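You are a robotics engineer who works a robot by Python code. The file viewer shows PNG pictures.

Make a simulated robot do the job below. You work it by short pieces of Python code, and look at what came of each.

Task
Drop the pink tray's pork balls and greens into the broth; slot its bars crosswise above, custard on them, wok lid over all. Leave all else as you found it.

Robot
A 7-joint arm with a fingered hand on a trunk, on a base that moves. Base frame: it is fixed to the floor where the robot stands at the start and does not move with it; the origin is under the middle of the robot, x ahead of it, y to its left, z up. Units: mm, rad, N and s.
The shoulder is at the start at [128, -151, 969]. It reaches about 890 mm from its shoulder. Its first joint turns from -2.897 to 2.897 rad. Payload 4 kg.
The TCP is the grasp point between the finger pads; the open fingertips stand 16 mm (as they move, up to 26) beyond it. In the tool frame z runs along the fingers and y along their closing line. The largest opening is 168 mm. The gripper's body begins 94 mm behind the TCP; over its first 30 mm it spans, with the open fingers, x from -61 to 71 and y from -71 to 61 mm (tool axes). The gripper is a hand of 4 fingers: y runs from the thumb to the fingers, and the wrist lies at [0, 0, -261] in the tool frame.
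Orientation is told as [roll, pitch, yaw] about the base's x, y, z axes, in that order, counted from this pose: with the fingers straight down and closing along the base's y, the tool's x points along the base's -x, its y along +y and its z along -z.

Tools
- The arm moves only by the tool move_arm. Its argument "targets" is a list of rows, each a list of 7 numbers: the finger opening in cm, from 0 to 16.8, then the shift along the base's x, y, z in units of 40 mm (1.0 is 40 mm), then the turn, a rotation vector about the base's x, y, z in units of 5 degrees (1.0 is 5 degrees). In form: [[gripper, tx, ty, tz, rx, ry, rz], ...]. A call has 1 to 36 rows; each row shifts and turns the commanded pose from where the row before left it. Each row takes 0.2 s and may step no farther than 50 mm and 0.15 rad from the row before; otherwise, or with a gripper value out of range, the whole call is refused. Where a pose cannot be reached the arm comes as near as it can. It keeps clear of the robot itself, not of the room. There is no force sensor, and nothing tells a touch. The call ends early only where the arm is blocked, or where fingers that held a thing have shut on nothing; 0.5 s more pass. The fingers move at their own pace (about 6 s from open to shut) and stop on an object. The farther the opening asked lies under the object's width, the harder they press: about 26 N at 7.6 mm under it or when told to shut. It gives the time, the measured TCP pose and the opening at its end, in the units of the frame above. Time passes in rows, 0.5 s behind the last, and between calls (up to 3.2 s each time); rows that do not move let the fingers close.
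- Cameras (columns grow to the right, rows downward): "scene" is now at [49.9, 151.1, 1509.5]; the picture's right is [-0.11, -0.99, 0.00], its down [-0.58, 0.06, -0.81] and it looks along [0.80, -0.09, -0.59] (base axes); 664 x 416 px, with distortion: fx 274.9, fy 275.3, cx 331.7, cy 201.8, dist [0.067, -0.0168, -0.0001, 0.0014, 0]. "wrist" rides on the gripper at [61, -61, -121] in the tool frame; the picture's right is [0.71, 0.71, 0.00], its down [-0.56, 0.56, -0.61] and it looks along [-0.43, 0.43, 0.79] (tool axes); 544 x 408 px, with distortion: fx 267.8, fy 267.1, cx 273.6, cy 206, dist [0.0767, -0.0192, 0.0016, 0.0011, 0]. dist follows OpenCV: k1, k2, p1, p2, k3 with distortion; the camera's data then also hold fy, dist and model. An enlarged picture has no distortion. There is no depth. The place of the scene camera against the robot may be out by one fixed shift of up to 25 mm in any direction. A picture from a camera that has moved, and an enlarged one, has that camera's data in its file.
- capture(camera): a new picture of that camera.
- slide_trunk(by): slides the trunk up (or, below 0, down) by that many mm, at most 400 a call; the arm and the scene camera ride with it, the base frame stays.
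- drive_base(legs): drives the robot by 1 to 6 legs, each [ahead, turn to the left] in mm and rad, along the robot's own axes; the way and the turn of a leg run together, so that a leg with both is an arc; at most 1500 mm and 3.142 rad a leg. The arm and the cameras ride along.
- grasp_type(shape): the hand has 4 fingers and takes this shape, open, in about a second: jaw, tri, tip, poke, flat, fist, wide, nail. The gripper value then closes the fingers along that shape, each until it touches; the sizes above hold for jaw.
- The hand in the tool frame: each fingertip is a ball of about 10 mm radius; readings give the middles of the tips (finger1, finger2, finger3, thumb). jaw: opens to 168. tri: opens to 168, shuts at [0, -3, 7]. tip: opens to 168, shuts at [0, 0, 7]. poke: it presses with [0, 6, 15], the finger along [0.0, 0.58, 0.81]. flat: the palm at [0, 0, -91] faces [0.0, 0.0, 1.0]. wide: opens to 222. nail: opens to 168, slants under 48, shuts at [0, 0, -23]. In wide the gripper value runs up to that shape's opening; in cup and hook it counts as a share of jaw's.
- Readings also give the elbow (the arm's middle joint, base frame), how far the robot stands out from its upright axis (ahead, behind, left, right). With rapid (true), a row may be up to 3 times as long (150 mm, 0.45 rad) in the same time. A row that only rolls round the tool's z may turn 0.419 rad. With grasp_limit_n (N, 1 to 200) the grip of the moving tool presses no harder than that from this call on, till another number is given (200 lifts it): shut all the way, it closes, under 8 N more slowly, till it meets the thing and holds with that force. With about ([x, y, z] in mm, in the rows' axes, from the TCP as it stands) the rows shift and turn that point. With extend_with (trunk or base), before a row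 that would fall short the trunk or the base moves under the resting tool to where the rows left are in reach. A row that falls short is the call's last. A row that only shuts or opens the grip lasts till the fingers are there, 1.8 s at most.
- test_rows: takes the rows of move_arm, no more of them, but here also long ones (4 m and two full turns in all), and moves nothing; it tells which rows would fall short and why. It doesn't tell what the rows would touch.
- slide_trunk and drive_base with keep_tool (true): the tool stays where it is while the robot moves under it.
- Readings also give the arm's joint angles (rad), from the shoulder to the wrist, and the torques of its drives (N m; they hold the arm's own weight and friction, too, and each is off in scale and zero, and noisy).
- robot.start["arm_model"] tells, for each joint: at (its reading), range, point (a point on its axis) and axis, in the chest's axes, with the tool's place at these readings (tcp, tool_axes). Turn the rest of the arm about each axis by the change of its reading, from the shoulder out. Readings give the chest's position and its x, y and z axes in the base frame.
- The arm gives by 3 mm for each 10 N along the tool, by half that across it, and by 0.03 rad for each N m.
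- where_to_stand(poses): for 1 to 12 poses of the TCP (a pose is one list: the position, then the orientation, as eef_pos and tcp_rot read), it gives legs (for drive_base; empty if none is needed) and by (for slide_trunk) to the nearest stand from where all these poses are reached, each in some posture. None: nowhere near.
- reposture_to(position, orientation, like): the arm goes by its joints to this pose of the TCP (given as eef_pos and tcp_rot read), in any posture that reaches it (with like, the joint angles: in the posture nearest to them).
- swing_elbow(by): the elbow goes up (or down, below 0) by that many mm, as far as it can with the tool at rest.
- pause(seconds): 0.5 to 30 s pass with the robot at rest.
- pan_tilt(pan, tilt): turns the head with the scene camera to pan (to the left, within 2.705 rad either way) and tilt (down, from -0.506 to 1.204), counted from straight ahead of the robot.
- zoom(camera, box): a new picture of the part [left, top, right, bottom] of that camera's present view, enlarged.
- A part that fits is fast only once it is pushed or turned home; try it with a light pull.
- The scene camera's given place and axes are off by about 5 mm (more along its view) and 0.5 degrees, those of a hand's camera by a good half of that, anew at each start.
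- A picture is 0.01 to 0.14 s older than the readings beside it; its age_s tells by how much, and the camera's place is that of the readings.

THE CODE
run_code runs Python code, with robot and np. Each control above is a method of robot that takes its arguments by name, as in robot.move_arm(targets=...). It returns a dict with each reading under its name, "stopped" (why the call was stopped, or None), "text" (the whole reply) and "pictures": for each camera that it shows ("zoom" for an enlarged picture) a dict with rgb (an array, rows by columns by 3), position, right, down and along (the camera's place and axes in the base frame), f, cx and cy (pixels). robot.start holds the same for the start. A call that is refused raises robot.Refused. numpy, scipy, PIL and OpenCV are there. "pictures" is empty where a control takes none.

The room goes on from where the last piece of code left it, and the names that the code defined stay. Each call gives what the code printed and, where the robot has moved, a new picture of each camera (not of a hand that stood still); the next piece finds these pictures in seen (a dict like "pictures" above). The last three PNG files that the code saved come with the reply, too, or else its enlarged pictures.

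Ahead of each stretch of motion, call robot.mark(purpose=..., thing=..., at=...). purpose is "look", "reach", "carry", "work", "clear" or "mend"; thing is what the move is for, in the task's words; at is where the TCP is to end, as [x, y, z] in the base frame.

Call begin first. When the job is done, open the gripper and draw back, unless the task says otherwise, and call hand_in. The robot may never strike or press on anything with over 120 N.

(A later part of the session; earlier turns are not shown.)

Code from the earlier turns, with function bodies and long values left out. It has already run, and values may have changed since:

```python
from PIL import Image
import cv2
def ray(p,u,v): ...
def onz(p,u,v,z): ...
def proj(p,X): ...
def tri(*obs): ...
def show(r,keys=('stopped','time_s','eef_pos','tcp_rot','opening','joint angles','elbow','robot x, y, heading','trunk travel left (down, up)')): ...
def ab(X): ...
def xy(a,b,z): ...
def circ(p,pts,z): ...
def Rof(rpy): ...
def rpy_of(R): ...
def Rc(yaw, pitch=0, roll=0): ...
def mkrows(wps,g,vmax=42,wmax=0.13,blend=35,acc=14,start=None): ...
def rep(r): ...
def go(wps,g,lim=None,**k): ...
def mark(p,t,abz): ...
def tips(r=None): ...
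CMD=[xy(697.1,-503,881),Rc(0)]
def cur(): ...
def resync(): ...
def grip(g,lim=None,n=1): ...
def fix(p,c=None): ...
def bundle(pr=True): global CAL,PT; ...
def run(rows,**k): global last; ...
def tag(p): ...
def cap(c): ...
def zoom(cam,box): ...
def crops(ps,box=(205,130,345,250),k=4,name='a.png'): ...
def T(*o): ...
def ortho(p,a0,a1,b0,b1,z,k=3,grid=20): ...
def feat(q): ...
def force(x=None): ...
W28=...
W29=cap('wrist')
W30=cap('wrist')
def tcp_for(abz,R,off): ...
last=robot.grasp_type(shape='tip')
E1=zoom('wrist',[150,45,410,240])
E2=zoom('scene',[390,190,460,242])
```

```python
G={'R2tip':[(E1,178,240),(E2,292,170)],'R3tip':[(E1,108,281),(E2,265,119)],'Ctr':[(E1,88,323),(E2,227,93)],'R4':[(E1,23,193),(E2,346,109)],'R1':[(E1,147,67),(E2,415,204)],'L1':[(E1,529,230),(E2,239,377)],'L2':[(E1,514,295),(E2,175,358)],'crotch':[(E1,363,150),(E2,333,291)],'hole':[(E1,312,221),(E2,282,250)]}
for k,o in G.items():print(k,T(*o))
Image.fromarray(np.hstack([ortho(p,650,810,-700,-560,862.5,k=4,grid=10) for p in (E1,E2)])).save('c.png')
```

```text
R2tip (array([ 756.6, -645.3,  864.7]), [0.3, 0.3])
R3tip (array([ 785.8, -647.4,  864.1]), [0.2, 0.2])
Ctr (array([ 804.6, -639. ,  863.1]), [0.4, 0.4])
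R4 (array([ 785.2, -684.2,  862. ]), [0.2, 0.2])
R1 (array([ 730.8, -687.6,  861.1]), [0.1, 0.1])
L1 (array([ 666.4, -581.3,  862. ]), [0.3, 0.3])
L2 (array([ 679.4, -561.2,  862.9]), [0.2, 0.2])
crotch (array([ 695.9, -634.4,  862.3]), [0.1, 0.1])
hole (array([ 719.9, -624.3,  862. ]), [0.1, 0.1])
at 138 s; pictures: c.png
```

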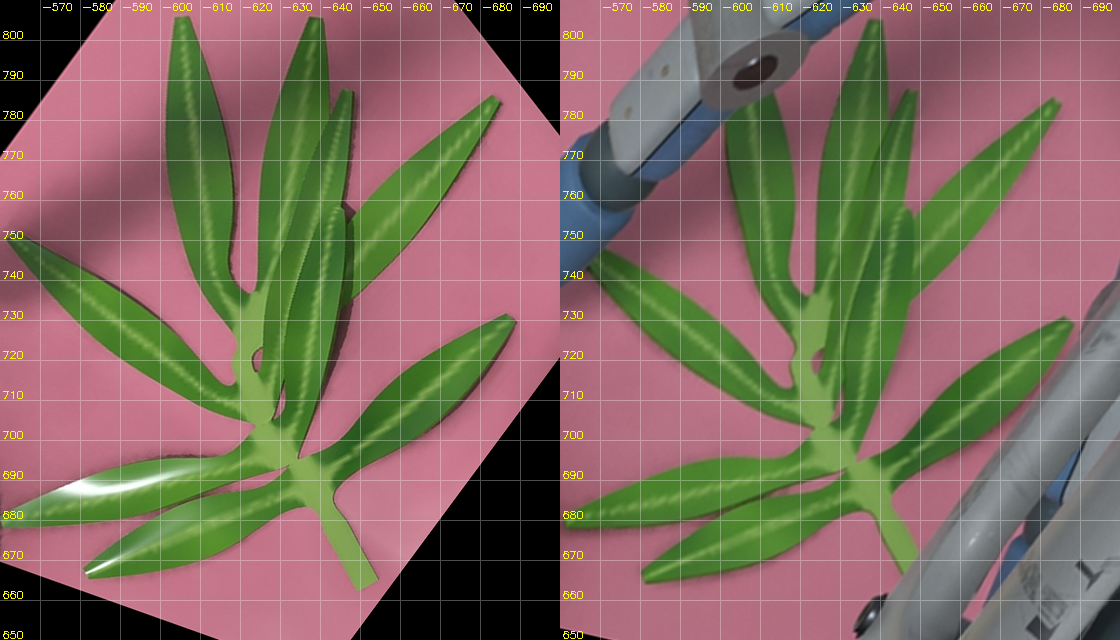

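```python
mark('mend','second sprig of greens',(733,-635,874))
go([((733,-635,897),Rc(-33,0,-0.4))],55,vmax=13,acc=8,wmax=0.04,lim=200)
if last['opening']>59: grip(55)
go([((733,-635,879),None)],55,vmax=10,acc=6);f0=np.mean(force());print(force())
go([((733,-635,873.8),None)],55,vmax=3,acc=3)
print(last['fingertips'],force(),[ab(t) for t in tips()])
W49=cap('wrist');C5=zoom('wrist',[170,100,390,265])
```

```text
stop None t 142.8 abz [ 732.6 -633.4  896.1] rpy [ -0.3  -0.1 -32.9] open 54.9 q [0.49, -0.014, 0.445, 1.869, 0.01, 0.827, -1.503] trunk 2.0
   err [-0.4  1.6 -0.9]
stop None t 143.8 abz [ 734.1 -634.9  878.5] rpy [ -0.3   0.  -32.9] open 54.9 q [0.49, -0.016, 0.489, 1.878, 0.009, 0.777, -1.503] trunk 2.0
   err [ 1.1  0.1 -0.5]
(np.float64(-0.7), np.float64(1.0))
stop None t 144.7 abz [ 733.3 -634.6  873.7] rpy [ -0.3   0.  -32.9] open 55.2 q [0.49, -0.014, 0.497, 1.88, 0.007, 0.764, -1.503] trunk 2.0
   err [ 0.3  0.4 -0.1]
[[124.0, -0.8, -12.7], [0.1, 35.8, 6.1], [-125.7, -0.4, -13.1], [0.2, -37.2, 7.2]] (np.float64(2.9), np.float64(2.6)) [array([ 628.9, -567.7,  886.4]), array([ 752.7, -604.5,  867.4]), array([ 838.7, -703.2,  886.8]), array([ 712.9, -665.7,  866.7])]
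at 145 s; pictures: scene, wrist, 223_zoom.png
```

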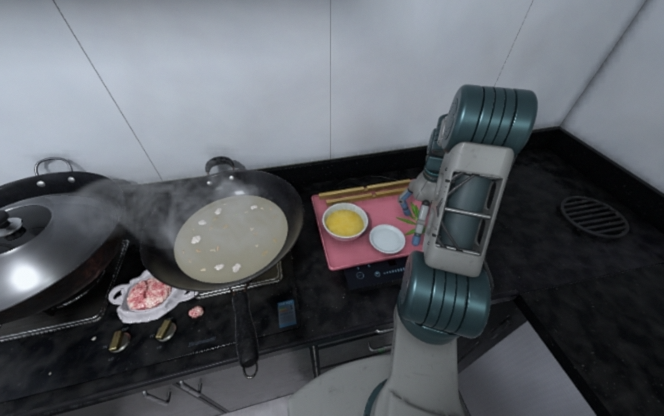

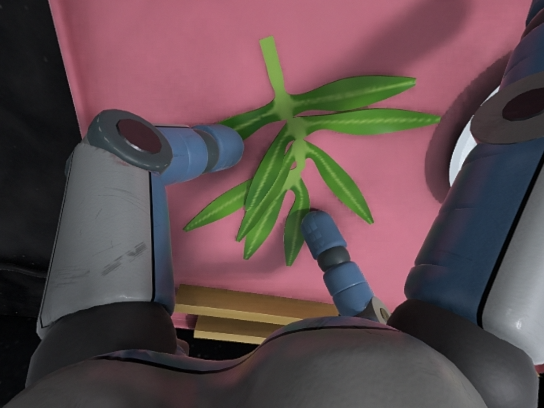

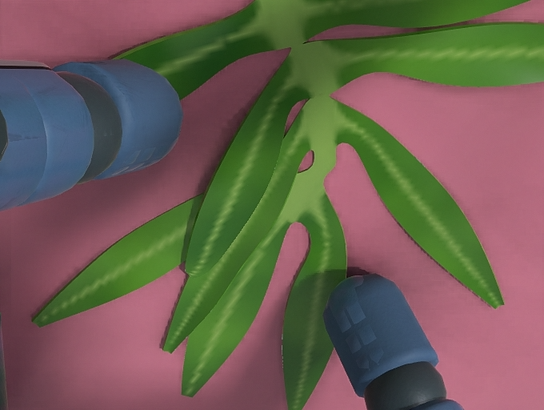

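```python
try: grip(0,10,n=2)
except RuntimeError: pass
print(last['fingertips'],force(),[ab(t) for t in tips()])
W50=cap('wrist');C5=zoom('wrist',[170,100,390,265]);E2=zoom('scene',[390,190,460,242])
```

```text
stop None t 149.3 abz [ 736.5 -631.4  877.9] rpy [  0.2  -0.2 -32.4] open 0.0 q [0.49, -0.014, 0.492, 1.878, -0.005, 0.768, -1.499] trunk 2.0
   err [3.5 3.6 4.1]
   tips [[109.8, 0.4, -1.6], [0.4, 12.2, 10.2], [-109.9, -0.1, -1.8], [-0.2, -1.3, 6.6]]
[[109.8, 0.4, -1.6], [0.4, 12.2, 10.2], [-109.9, -0.1, -1.8], [-0.2, -1.3, 6.6]] (np.float64(10.2), np.float64(10.4)) [array([ 644. , -572.2,  879.1]), array([ 742.7, -620.9,  867.7]), array([ 829.1, -690.5,  880.1]), array([ 736. , -632.6,  871.3])]
at 152 s; pictures: scene, wrist, 227_zoom.png, 228_zoom.png
```

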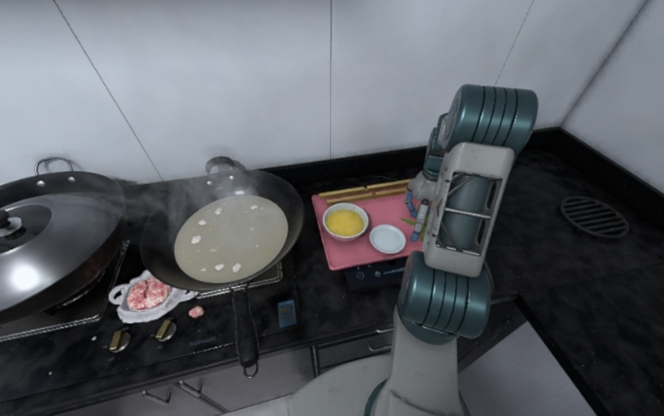

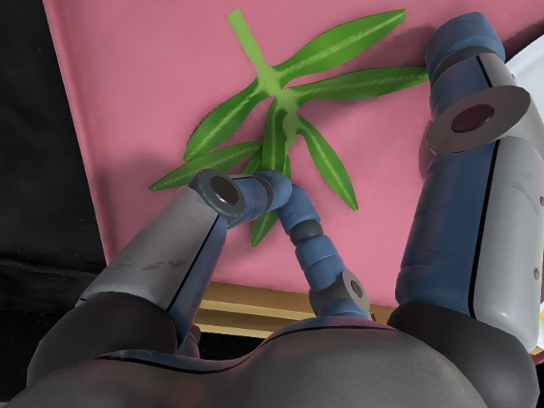

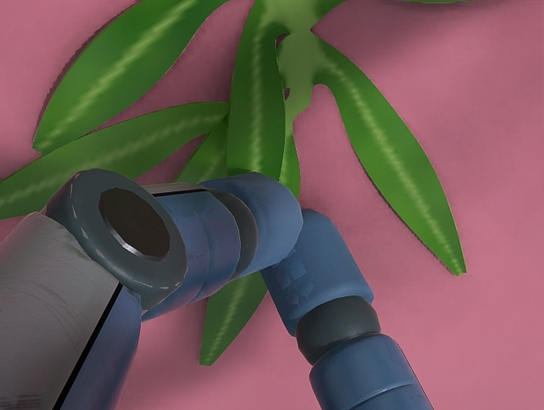

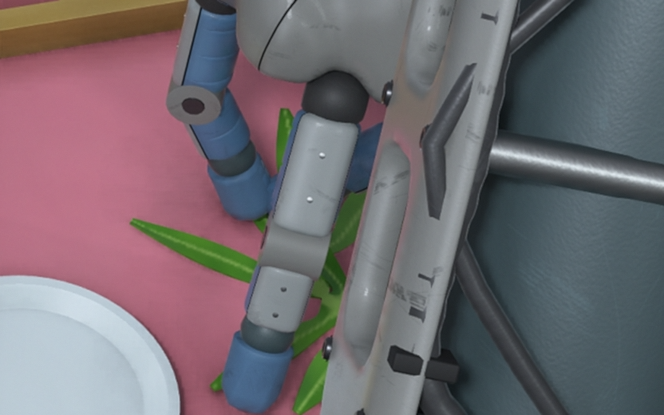

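```python
try: run([[0,0,0,4/40,0,0,0],[0,0,0,6/40,0,0,0],[0,0,0,8/40,0,0,0],[0,0,0,8/40,0,0,0]])
except RuntimeError: pass
print(last['fingertips'],force(),[ab(t) for t in tips()])
W51=cap('wrist');C5=zoom('wrist',[150,45,410,240]);E2=zoom('scene',[390,190,460,242])
```

```text
stop None t 154.8 abz [ 733.3 -633.9  899.8] rpy [ -0.4   0.1 -32.9] open 0.0 q [0.49, -0.016, 0.438, 1.868, 0.01, 0.836, -1.503] trunk 2.0
   err [0.3 1.1 0. ]
[[114.8, 0.0, -5.0], [0.1, 9.7, 8.0], [-117.8, 0.5, -6.9], [0.2, -6.0, 6.6]] (np.float64(1.1), np.float64(-1.7)) [array([ 636.9, -571.6,  904.9]), array([ 738.4, -625.8,  891.7]), array([ 832.5, -697.4,  906.6]), array([ 729.8, -638.9,  893.2])]
at 155 s; pictures: scene, wrist, 232_zoom.png, 233_zoom.png
```

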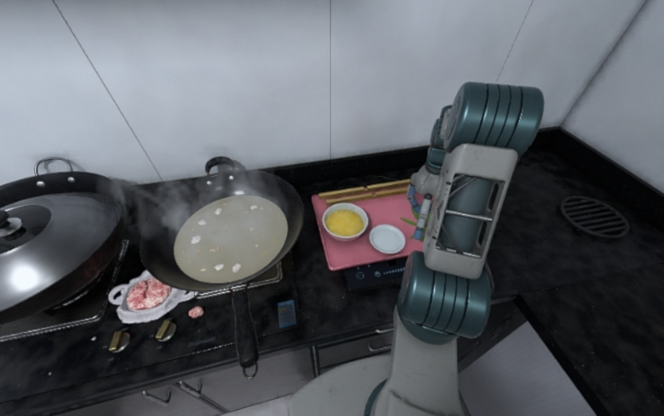

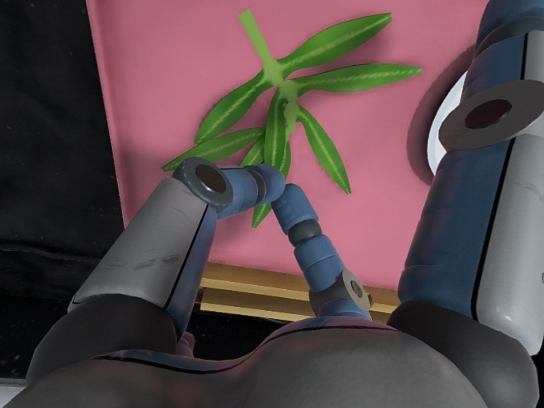

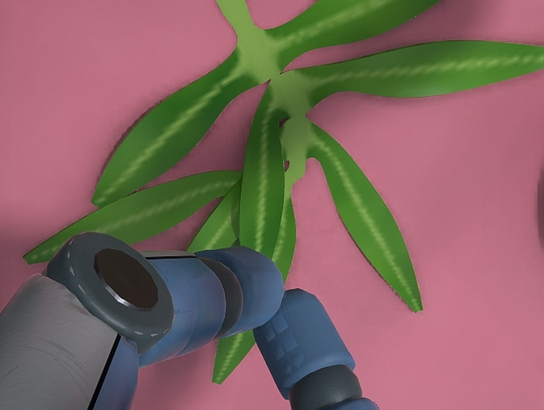

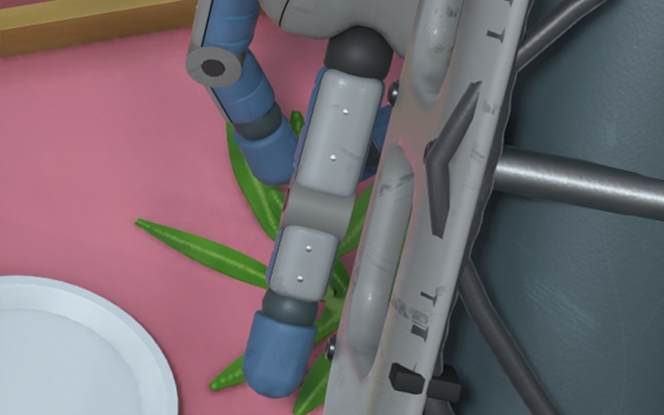

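```python
go([((722,-632,897),Rc(-5,0,0))],30,vmax=13,acc=8,wmax=0.09,lim=200)
W52=cap('wrist');E1=zoom('wrist',[150,45,410,240]);E2=zoom('scene',[390,195,460,247]);E3=zoom('wrist',[215,105,345,202])
```

```text
stop None t 156.6 abz [ 723.3 -631.1  896.1] rpy [ 0.  -0.1 -4.8] open 29.2 q [0.564, -0.112, 0.412, 1.92, 0.0, 0.808, -1.965] trunk 2.0
   err [ 1.3  0.9 -0.9]
at 157 s; pictures: scene, wrist, 237_zoom.png, 238_zoom.png, 239_zoom.png
```

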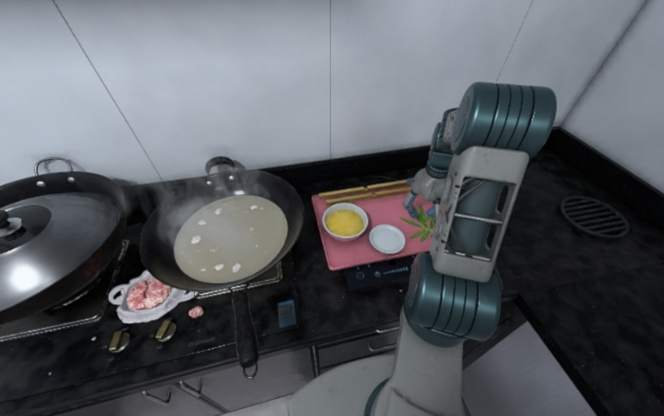

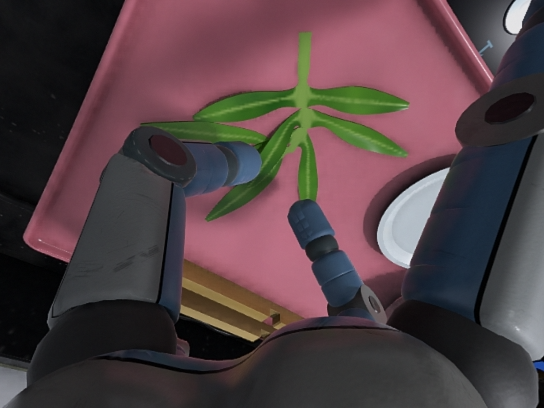

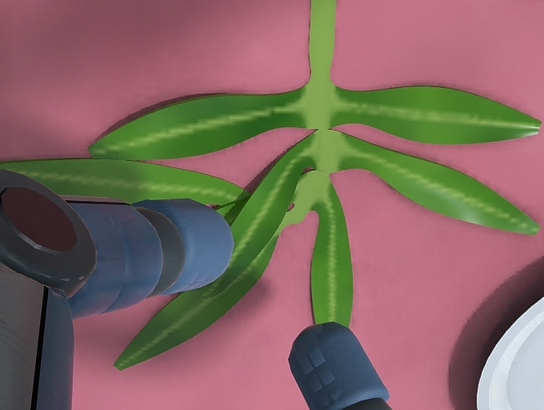

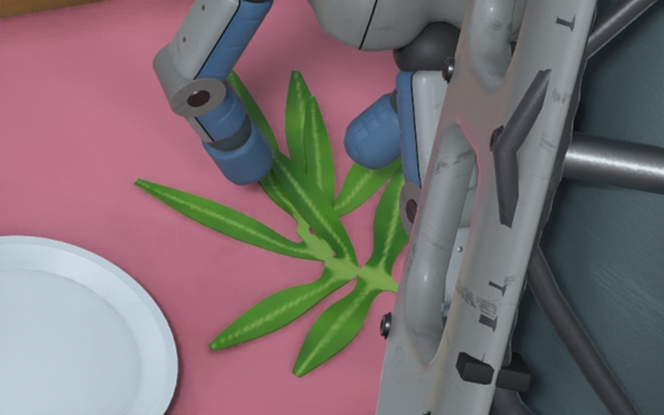

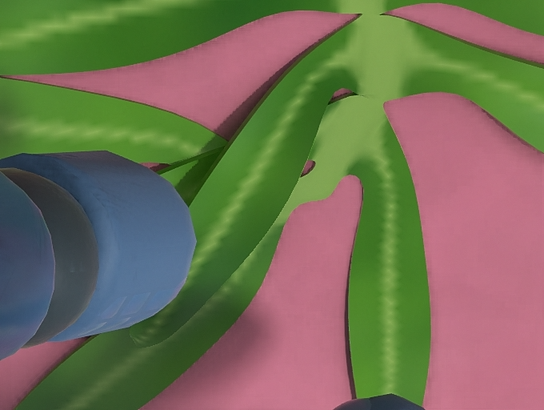

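```python
Image.fromarray(np.hstack([ortho(p,660,780,-680,-590,862,k=5,grid=10) for p in (C5,E1,E2)])).save('c.png')
G={'R2tip':[(E3,140,338),(E2,272,153)],'crotch':[(E1,325,129),(E2,360,268),(C5,276,77)],'hole':[(E3,306,168),(E2,312,230),(C5,286,165)],'L2':[(E1,537,232),(E2,211,347)],'L1':[(E1,538,128),(E2,297,374)]}
for k,o in G.items():print(k,T(*o))
crops([W28,W29,W30],box=(150,70,430,290),k=2)
```

```text
R2tip (array([ 747.7, -633. ,  863.1]), [0.1, 0.1])
crotch (array([ 684.4, -639.9,  863.5]), [1.0, 0.6, 0.9])
hole (array([ 707.6, -631.3,  861.7]), [0.8, 0.3, 0.9])
L2 (array([ 664.1, -569.2,  862.3]), [0.0, 0.0])
L1 (array([ 646.1, -595.9,  861. ]), [0.1, 0.1])
at 157 s; pictures: c.png, a.png
```

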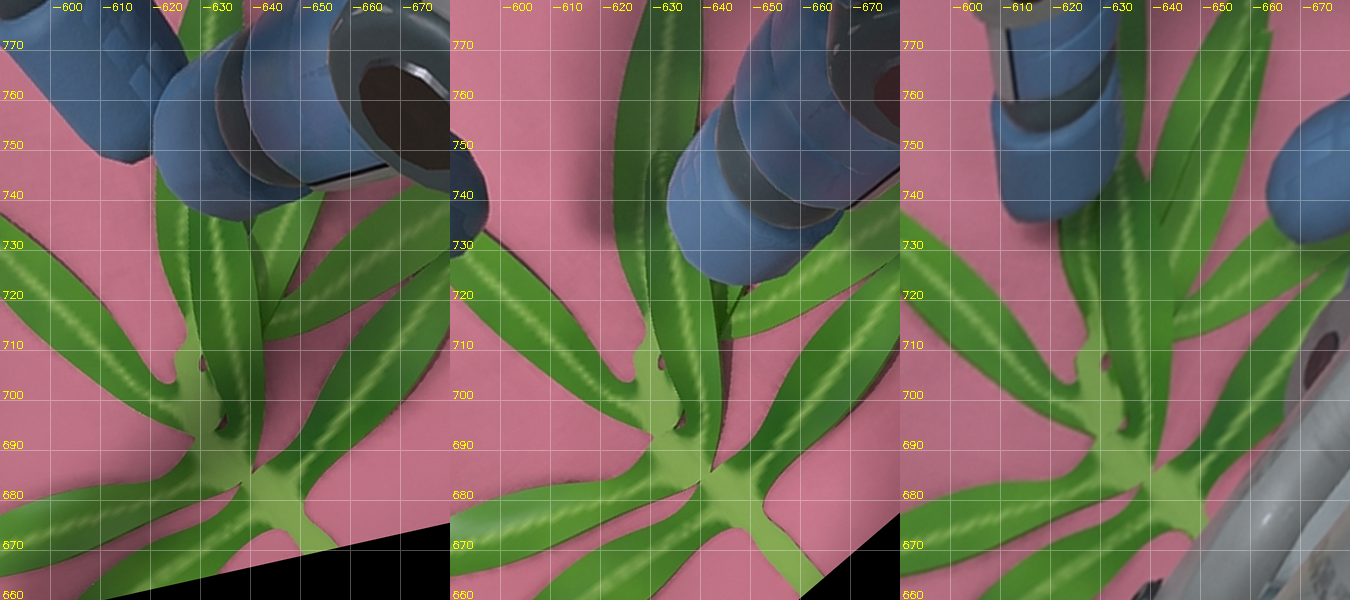

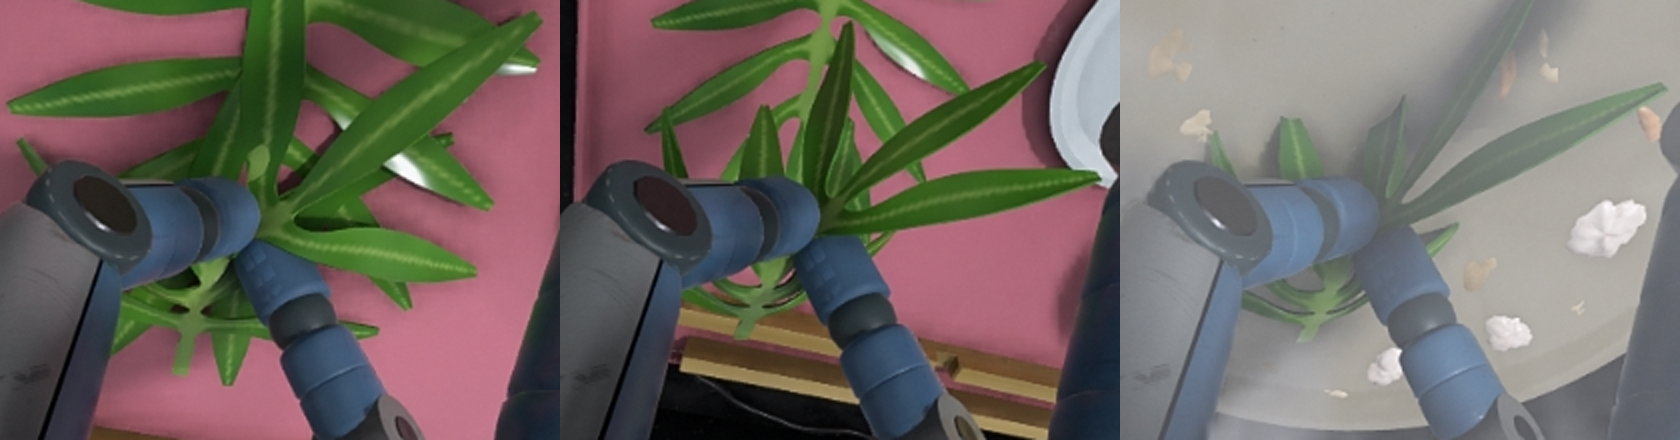

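```python
mark('mend','second sprig of greens',(712,-635.3,871))
go([((712,-635.3,892),Rc(-87))],32,vmax=13,acc=8,wmax=0.14)
go([((712,-635.3,880),None)],32,vmax=8,acc=6);print(force(),[ab(t) for t in tips()])
W53=cap('wrist');E1=zoom('wrist',[170,100,390,265])
im=E1['rgb'].copy()
for t in tips()[[1,3]]:
    u,v=proj(fix(E1),[t[0],t[1],862])[0];cv2.circle(im,(int(u),int(v)),4,(255,0,0),-1)
    u,v=proj(fix(E1),t)[0];cv2.circle(im,(int(u),int(v)),int(9.3*E1['f']/np.dot(t-E1['position'],E1['along'])),(255,255,0),1)
Image.fromarray(im).save('a.png')
```

```text
stop None t 159.2 abz [ 712.6 -634.9  892.3] rpy [  0.    0.  -87.3] open 30.9 q [0.384, 0.173, 0.405, 1.958, -0.002, 0.777, -0.628] trunk 2.0
   err [0.6 0.4 0.3]
stop None t 160.0 abz [ 712.5 -634.3  878. ] rpy [  0.1  -0.1 -87. ] open 30.9 q [0.384, 0.173, 0.435, 1.963, -0.002, 0.742, -0.632] trunk 2.0
   err [ 0.5  1.  -2. ]
(np.float64(-0.3), np.float64(-0.0)) [array([ 706.1, -510.9,  891.1]), array([ 737.5, -632.7,  870.6]), array([ 719.2, -758.7,  891.6]), array([ 687.4, -636. ,  870.6])]
at 160 s; pictures: scene, wrist, a.png
```

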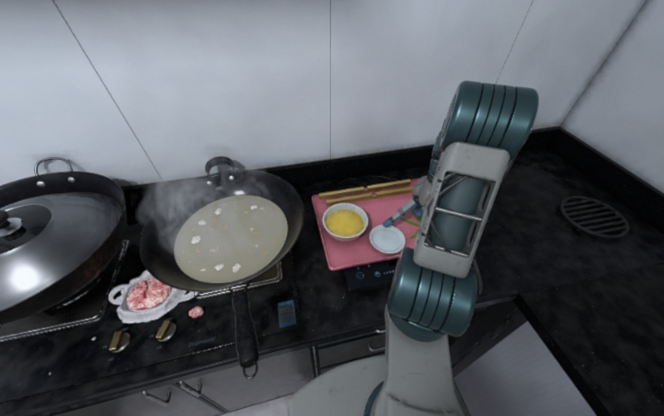

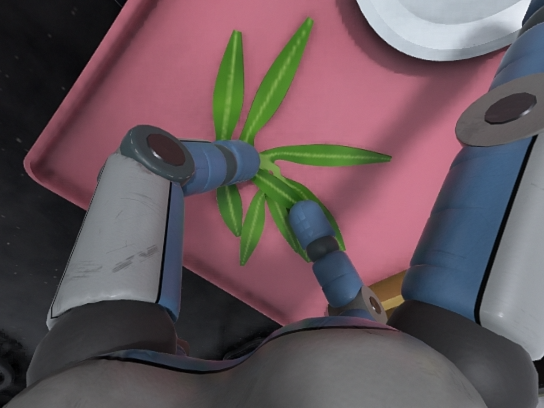

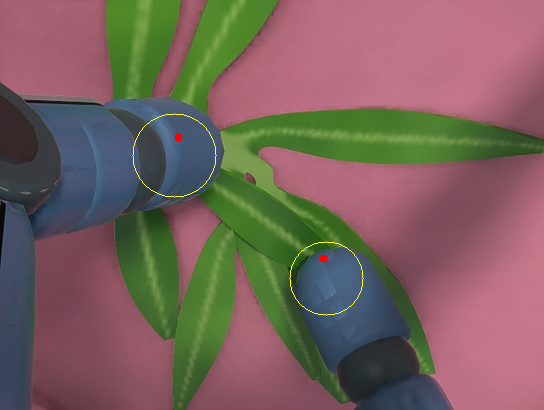

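```python
go([((712,-635.8,871),None)],32,vmax=5,acc=4);print(force(),[ab(t) for t in tips()])
keep=cur();P=[cap('wrist')]
try:
    for g in (26,19):
        grip(g,15);print(force());P.append(cap('wrist'))
except RuntimeError: P.append(cap('wrist'));print(last['fingertips'],force())
crops(P,box=(200,100,360,260),k=3)
E2=zoom('scene',[390,195,460,247])
```

```text
stop None t 160.8 abz [ 712.5 -633.8  874. ] rpy [  0.2  -0.1 -87. ] open 31.9 q [0.386, 0.173, 0.45, 1.963, -0.002, 0.724, -0.634] trunk 2.0
   err [0.5 2.  3. ]
(np.float64(10.1), np.float64(4.8)) [array([ 706. , -510.5,  887.1]), array([ 737.5, -632.3,  866.7]), array([ 719.1, -758.3,  887.6]), array([ 687.4, -635.6,  866.5])]
stop None t 161.8 abz [ 713.5 -634.6  872.2] rpy [  0.2  -0.1 -87. ] open 25.5 q [0.386, 0.173, 0.456, 1.962, -0.002, 0.719, -0.634] trunk 2.0
   err [1.5 1.2 1.2]
   tips [[122.0, -0.5, -11.4], [-0.4, 16.5, 4.0], [-122.1, 0.5, -11.4], [-0.2, -16.7, 4.4]]
(np.float64(5.9), np.float64(5.5))
stop None t 162.9 abz [ 712.6 -634.3  870.7] rpy [  0.1  -0.1 -87. ] open 20.0 q [0.386, 0.173, 0.459, 1.963, -0.002, 0.716, -0.634] trunk 2.0
   err [ 0.6  1.5 -0.3]
   tips [[115.5, 0.2, -4.3], [0.0, 6.0, 0.1], [-115.0, 0.5, -5.1], [-0.4, -10.3, 2.2]]
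(np.float64(0.1), np.float64(0.4))
at 163 s; pictures: scene, wrist, a.png
```

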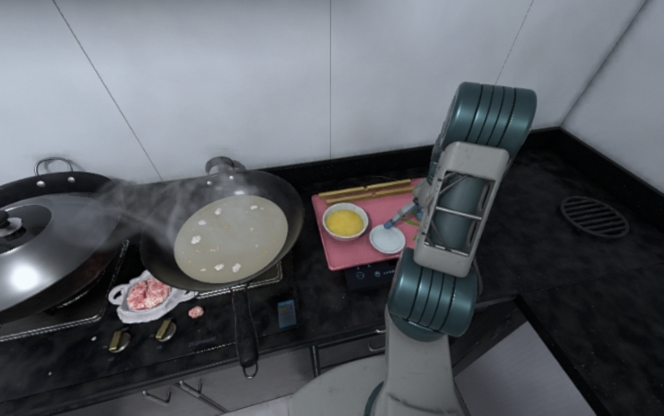

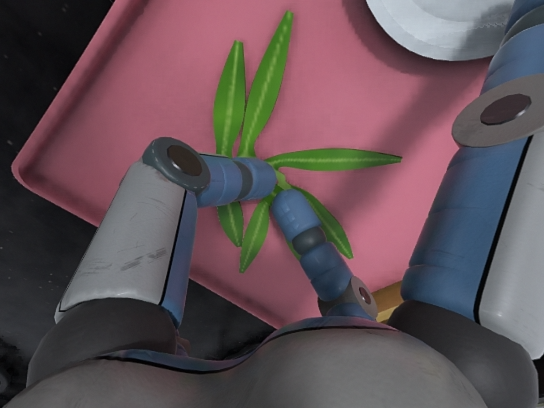

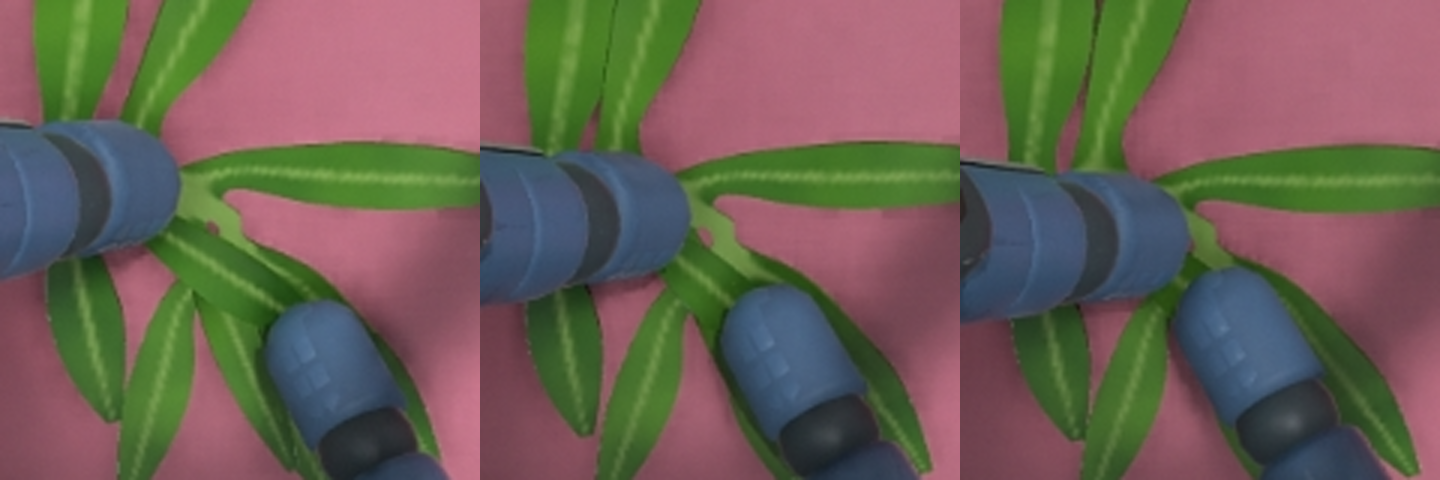

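```python
mark('mend','second sprig of greens',(655,-643,892))
go([((712,-635.8,890),None),((660,-643,892),None)],14,vmax=16,acc=8,lim=200,blend=8)
W54=cap('wrist');E1=zoom('wrist',[170,60,450,270]);E2=zoom('scene',[390,190,460,242])
Image.fromarray(np.hstack([ortho(p,640,860,-720,-560,862,k=3,grid=10) for p in (W54,E2)])).save('c.png')
```

```text
stop None t 164.8 abz [ 659.5 -642.3  891.7] rpy [  0.2  -0.1 -87. ] open 13.6 q [0.436, 0.206, 0.288, 2.14, -0.002, 0.71, -0.717] trunk 2.0
   err [-0.5  0.7 -0.3]
at 165 s; pictures: scene, wrist, c.png
```

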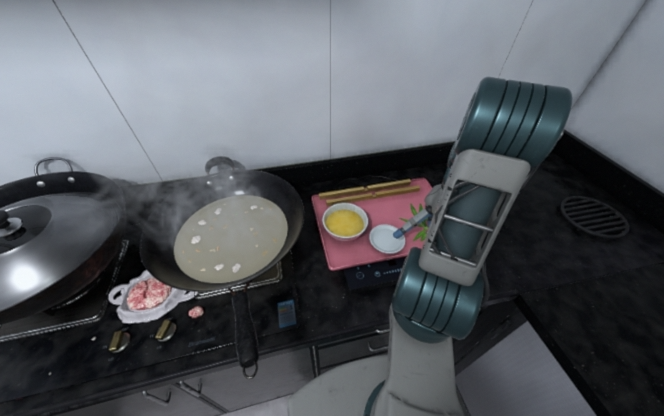

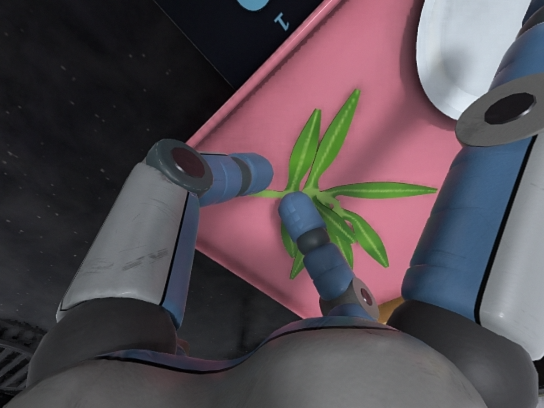

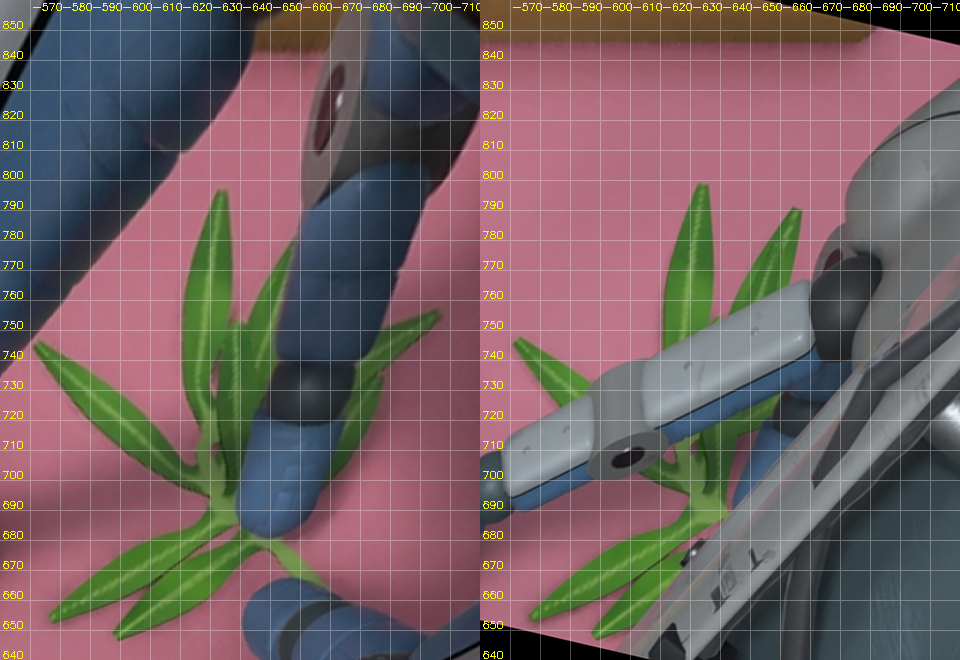

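```python
mark('mend','second sprig of greens',(740,-641,873))
go([((652,-645,884),None),((652,-645,873.3),None)],14,vmax=8,acc=5,blend=3);print(force(),[ab(t) for t in tips()])
P=[cap('wrist')]
go([((708,-643,873.3),None)],14,vmax=9,acc=5);print(force(),[ab(t) for t in tips()])
P.append(cap('wrist'));E2=zoom('scene',[385,185,455,237])
crops(P,box=(170,60,460,310),k=2)
```

```text
stop None t 166.0 abz [ 653.9 -643.3  874.8] rpy [  0.3   0.  -86.9] open 15.3 q [0.445, 0.209, 0.325, 2.168, -0.002, 0.644, -0.73] trunk 2.0
   err [1.9 1.7 1.5]
(np.float64(5.7), np.float64(7.4)) [array([ 647. , -519.6,  888.1]), array([ 670.1, -642.2,  867.9]), array([ 660.2, -767.5,  888. ]), array([ 638.5, -643.5,  868.8])]
stop stopped in row 3: the held thing left the tool; the commanded pose is now the measured one t 167.3 abz [ 663.4 -643.3  875.7] rpy [ -0.7  -0.1 -87.2] open 13.6 q [0.431, 0.199, 0.351, 2.115, 0.012, 0.684, -0.709] trunk 2.0
   err [-44.6  -0.3   2.4]
Traceback (most recent call last):
  File "code73", line 5, in <module>
    go([((708,-643,873.3),None)],14,vmax=9,acc=5);print(force(),[ab(t) for t in tips()])
    ~~^^^^^^^^^^^^^^^^^^^^^^^^^^^^^^^^^^^^^^^^^^^
  File "code14", line 47, in go
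    return run(mkrows(wps,g,**k),**({} if lim is None else {'grasp_limit_n':lim}))
  File "code30", line 11, in run
    resync();LOG.append(None);raise RuntimeError('stopped')
                              ^^^^^^^^^^^^^^^^^^^^^^^^^^^^^
RuntimeError: stopped
at 167 s; pictures: scene, wrist
```

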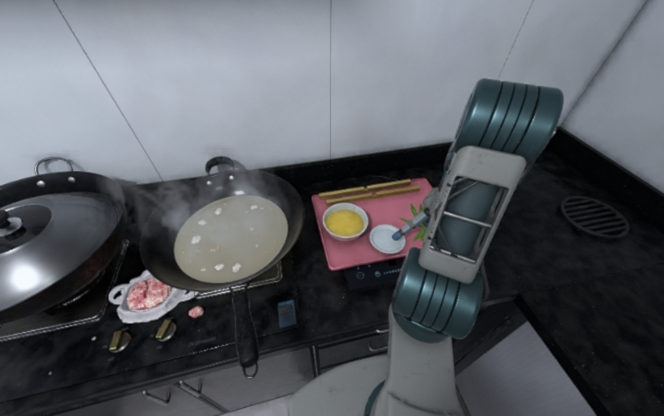

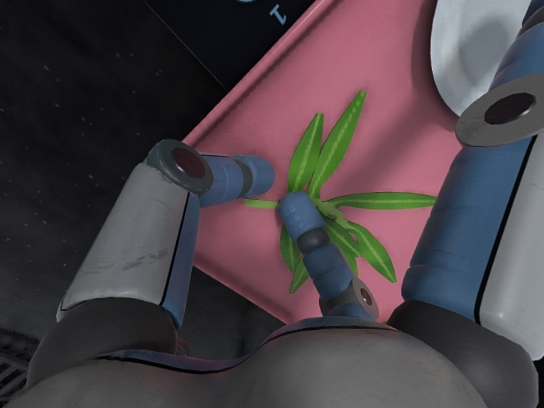

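```python
print(force(),last['fingertips'],[ab(t) for t in tips()])
P=[cap('wrist')]
try: go([((712,-642,874.8),Rc(-87,0,-0.5))],14,vmax=9,acc=5)
except RuntimeError: pass
print(force(),[ab(t) for t in tips()])
P.append(cap('wrist'));E2=zoom('scene',[385,185,455,237])
crops(P,box=(170,60,460,310),k=2)
```

```text
(np.float64(-0.1), np.float64(0.9)) [[123.9, 0.0, -13.3], [-0.2, 16.0, 6.0], [-124.4, -0.4, -13.2], [0.1, -13.5, 5.9]] [array([ 657.5, -519.5,  888.8]), array([ 679.3, -642.8,  869.5]), array([ 669.2, -767.6,  889.2]), array([ 649.9, -643.9,  870. ])]
stop None t 169.2 abz [ 713.4 -642.5  875.6] rpy [ -0.6   0.  -87.2] open 13.8 q [0.396, 0.168, 0.466, 1.93, 0.01, 0.754, -0.642] trunk 2.0
   err [ 1.4 -0.5  0.8]
(np.float64(0.7), np.float64(-0.9)) [array([ 707.5, -518.8,  888.9]), array([ 729.1, -641.9,  868.8]), array([ 719.2, -766.8,  888.8]), array([ 696.7, -643.5,  869.6])]
at 169 s; pictures: scene, wrist, a.png
```

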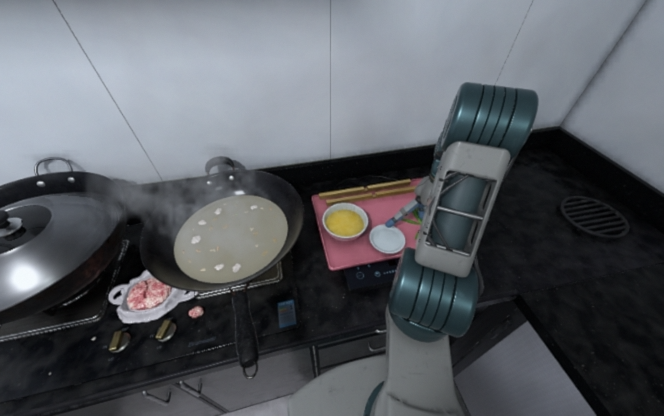

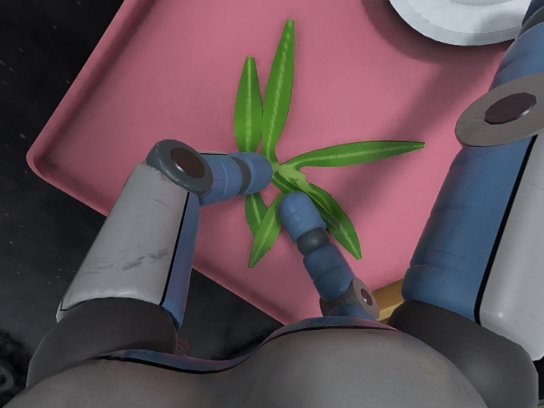

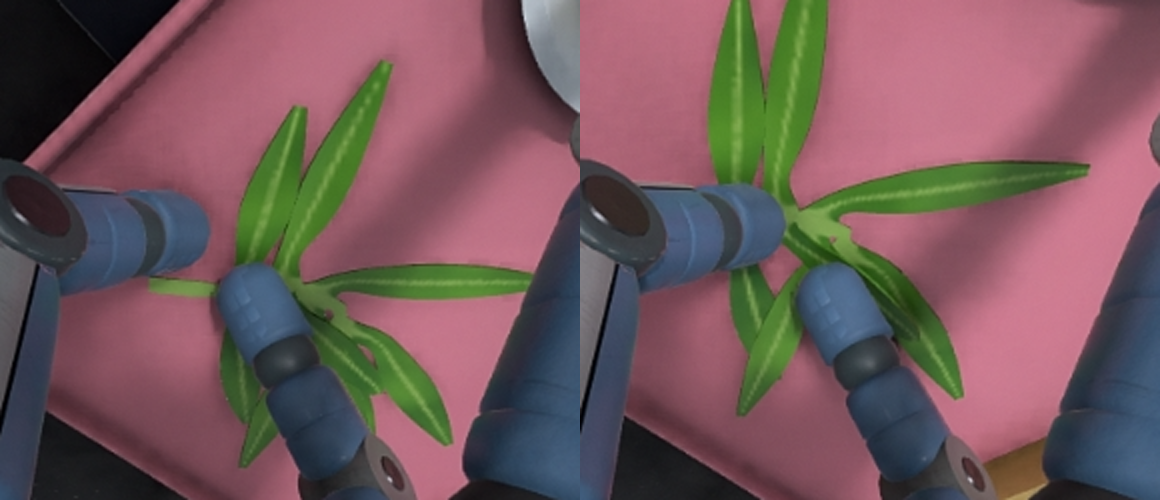

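```python
P=[cap('wrist')]
try:
    run([[1.8,0,0,-2.5/40,0,0,0]]+mkrows([((737,-641.5,872.3),None)],18,vmax=7,acc=4,start=(xy(712,-642,872.3),CMD[1])))
except RuntimeError: pass
print(force(),[ab(t) for t in tips()])
P.append(cap('wrist'));E2=zoom('scene',[385,185,455,237])
crops(P,box=(170,60,460,310),k=2)
Image.fromarray(np.hstack([ortho(p,640,860,-720,-560,862,k=3,grid=20) for p in (P[0],P[1],E2)])).save('c.png')
```

```text
stop None t 170.8 abz [ 738.2 -641.3  873.2] rpy [ -0.6  -0.1 -87.2] open 15.8 q [0.38, 0.152, 0.536, 1.827, 0.009, 0.787, -0.611] trunk 2.0
   err [1.2 0.2 0.9]
(np.float64(0.1), np.float64(0.5)) [array([ 734. , -529.4,  876.1]), array([ 746.4, -640.2,  871. ]), array([ 743.3, -753.5,  876.4]), array([ 726.8, -641.3,  869.1])]
at 171 s; pictures: scene, wrist, a.png, c.png
```

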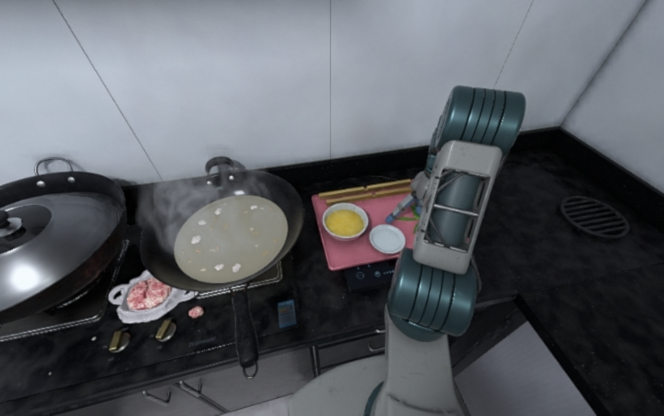

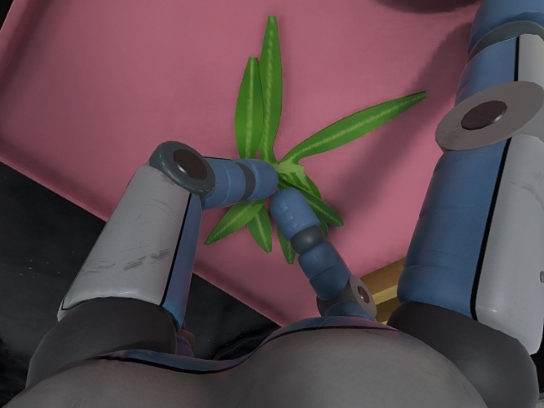

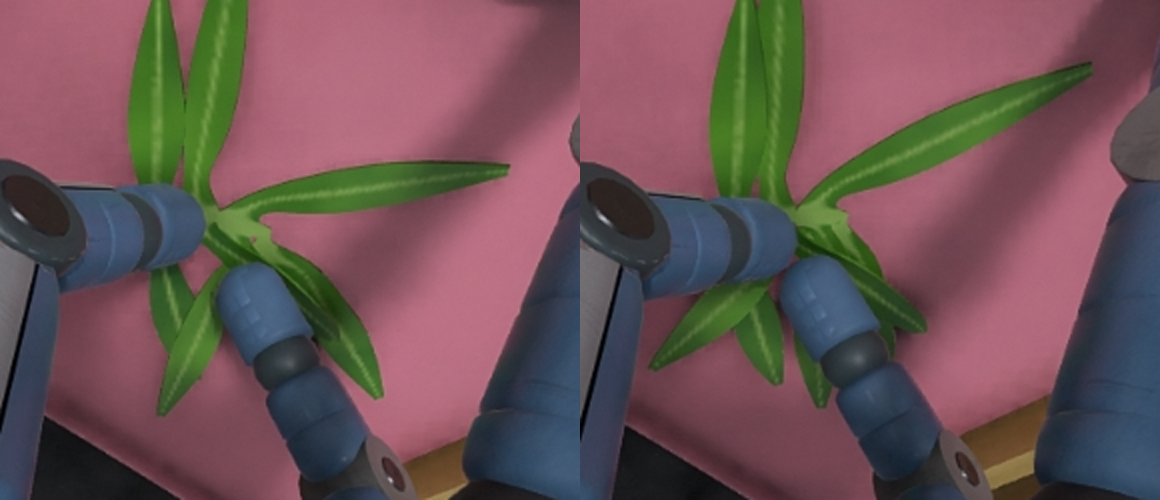

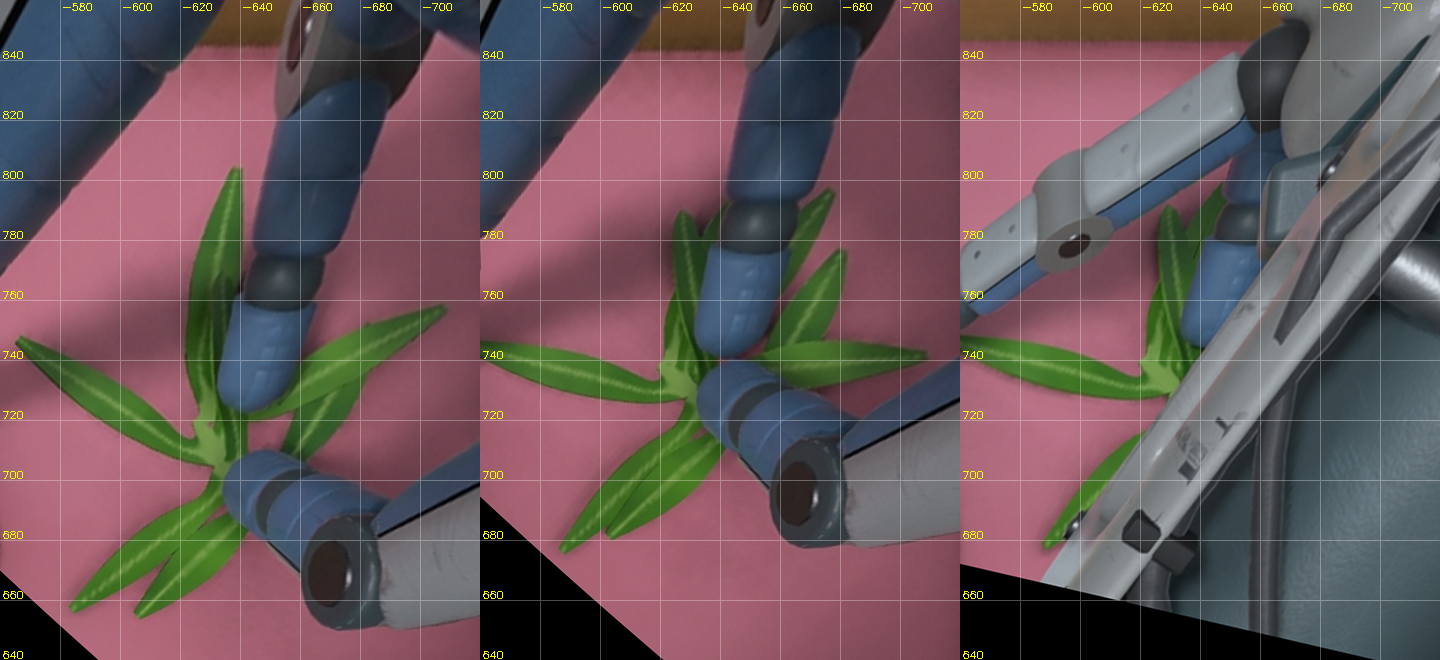

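```python
E1=zoom('wrist',[215,135,345,232])
P=[cap('wrist')]
try:
    grip(0,10);print(force(),[ab(t) for t in tips()]);P.append(cap('wrist'))
    run([[0,0,0,3/40,0,0,0],[0,0,0,5/40,0,0,0],[0,0,0,6/40,0,0,0]])
except RuntimeError: pass
print(force(),[ab(t) for t in tips()])
P.append(cap('wrist'))
crops(P,box=(190,90,400,290),k=2)
Image.fromarray(E1['rgb']).save('b.png')
```

```text
stop None t 172.9 abz [ 735.4 -641.6  872.9] rpy [ -0.7  -0.2 -87.3] open 0.1 q [0.38, 0.152, 0.531, 1.826, 0.012, 0.796, -0.613] trunk 2.0
   err [-1.6 -0.1  0.6]
   tips [[111.9, 1.2, -3.1], [0.0, 2.9, 5.9], [-112.3, -0.4, -3.0], [-1.0, -9.7, 6.4]]
(np.float64(5.6), np.float64(0.8)) [array([ 731.4, -529.8,  875.6]), array([ 738.2, -641.5,  867. ]), array([ 740.3, -753.8,  876.2]), array([ 725.7, -643.1,  866.6])]
stop None t 174.0 abz [ 737.1 -642.1  886.7] rpy [ -0.6   0.  -87.2] open 0.1 q [0.382, 0.152, 0.499, 1.826, 0.009, 0.824, -0.613] trunk 2.0
   err [ 0.1 -0.6  0.4]
(np.float64(-0.4), np.float64(-0.2)) [array([ 732.6, -541. ,  882.1]), array([ 741.2, -642. ,  880.7]), array([ 742.2, -743.1,  883.2]), array([ 727.4, -643.5,  880.4])]
at 174 s; pictures: scene, wrist, a.png, b.png
```

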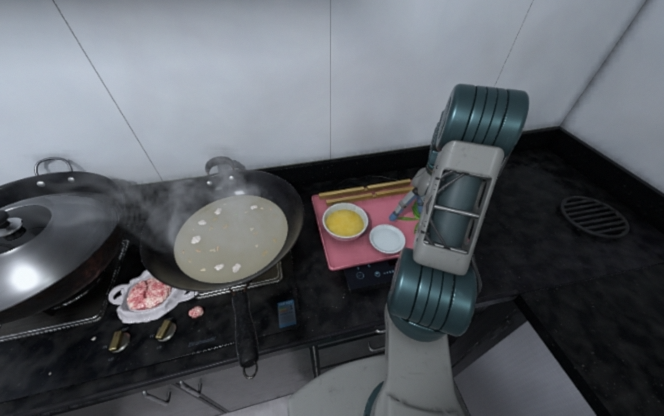

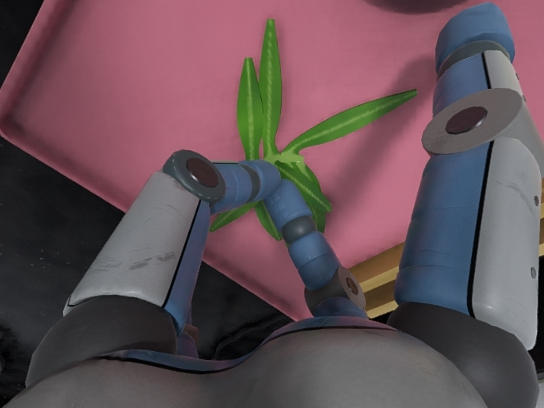

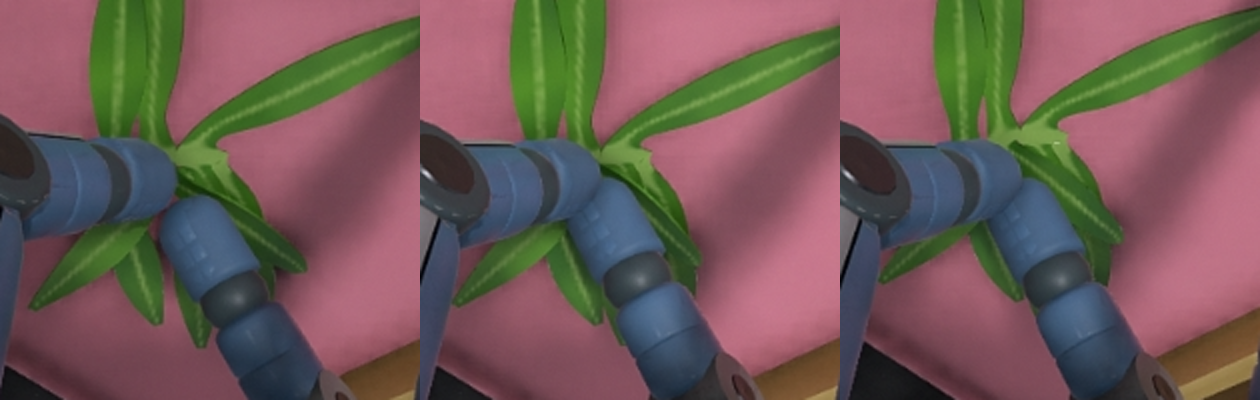

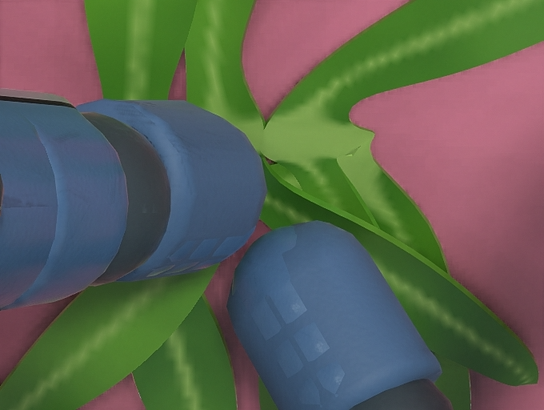

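```python
E1=zoom('wrist',[195,115,365,242]);E2=zoom('scene',[390,190,450,235])
print(T((E1,300,135),(E1,300,135))) if 0 else None
Image.fromarray(np.hstack([ortho(p,660,820,-720,-560,862,k=3,grid=20) for p in (P[1],P[2],E2)])).save('c.png')
Image.fromarray(E1['rgb']).save('b.png')
```

```text
at 174 s; pictures: c.png, b.png
```

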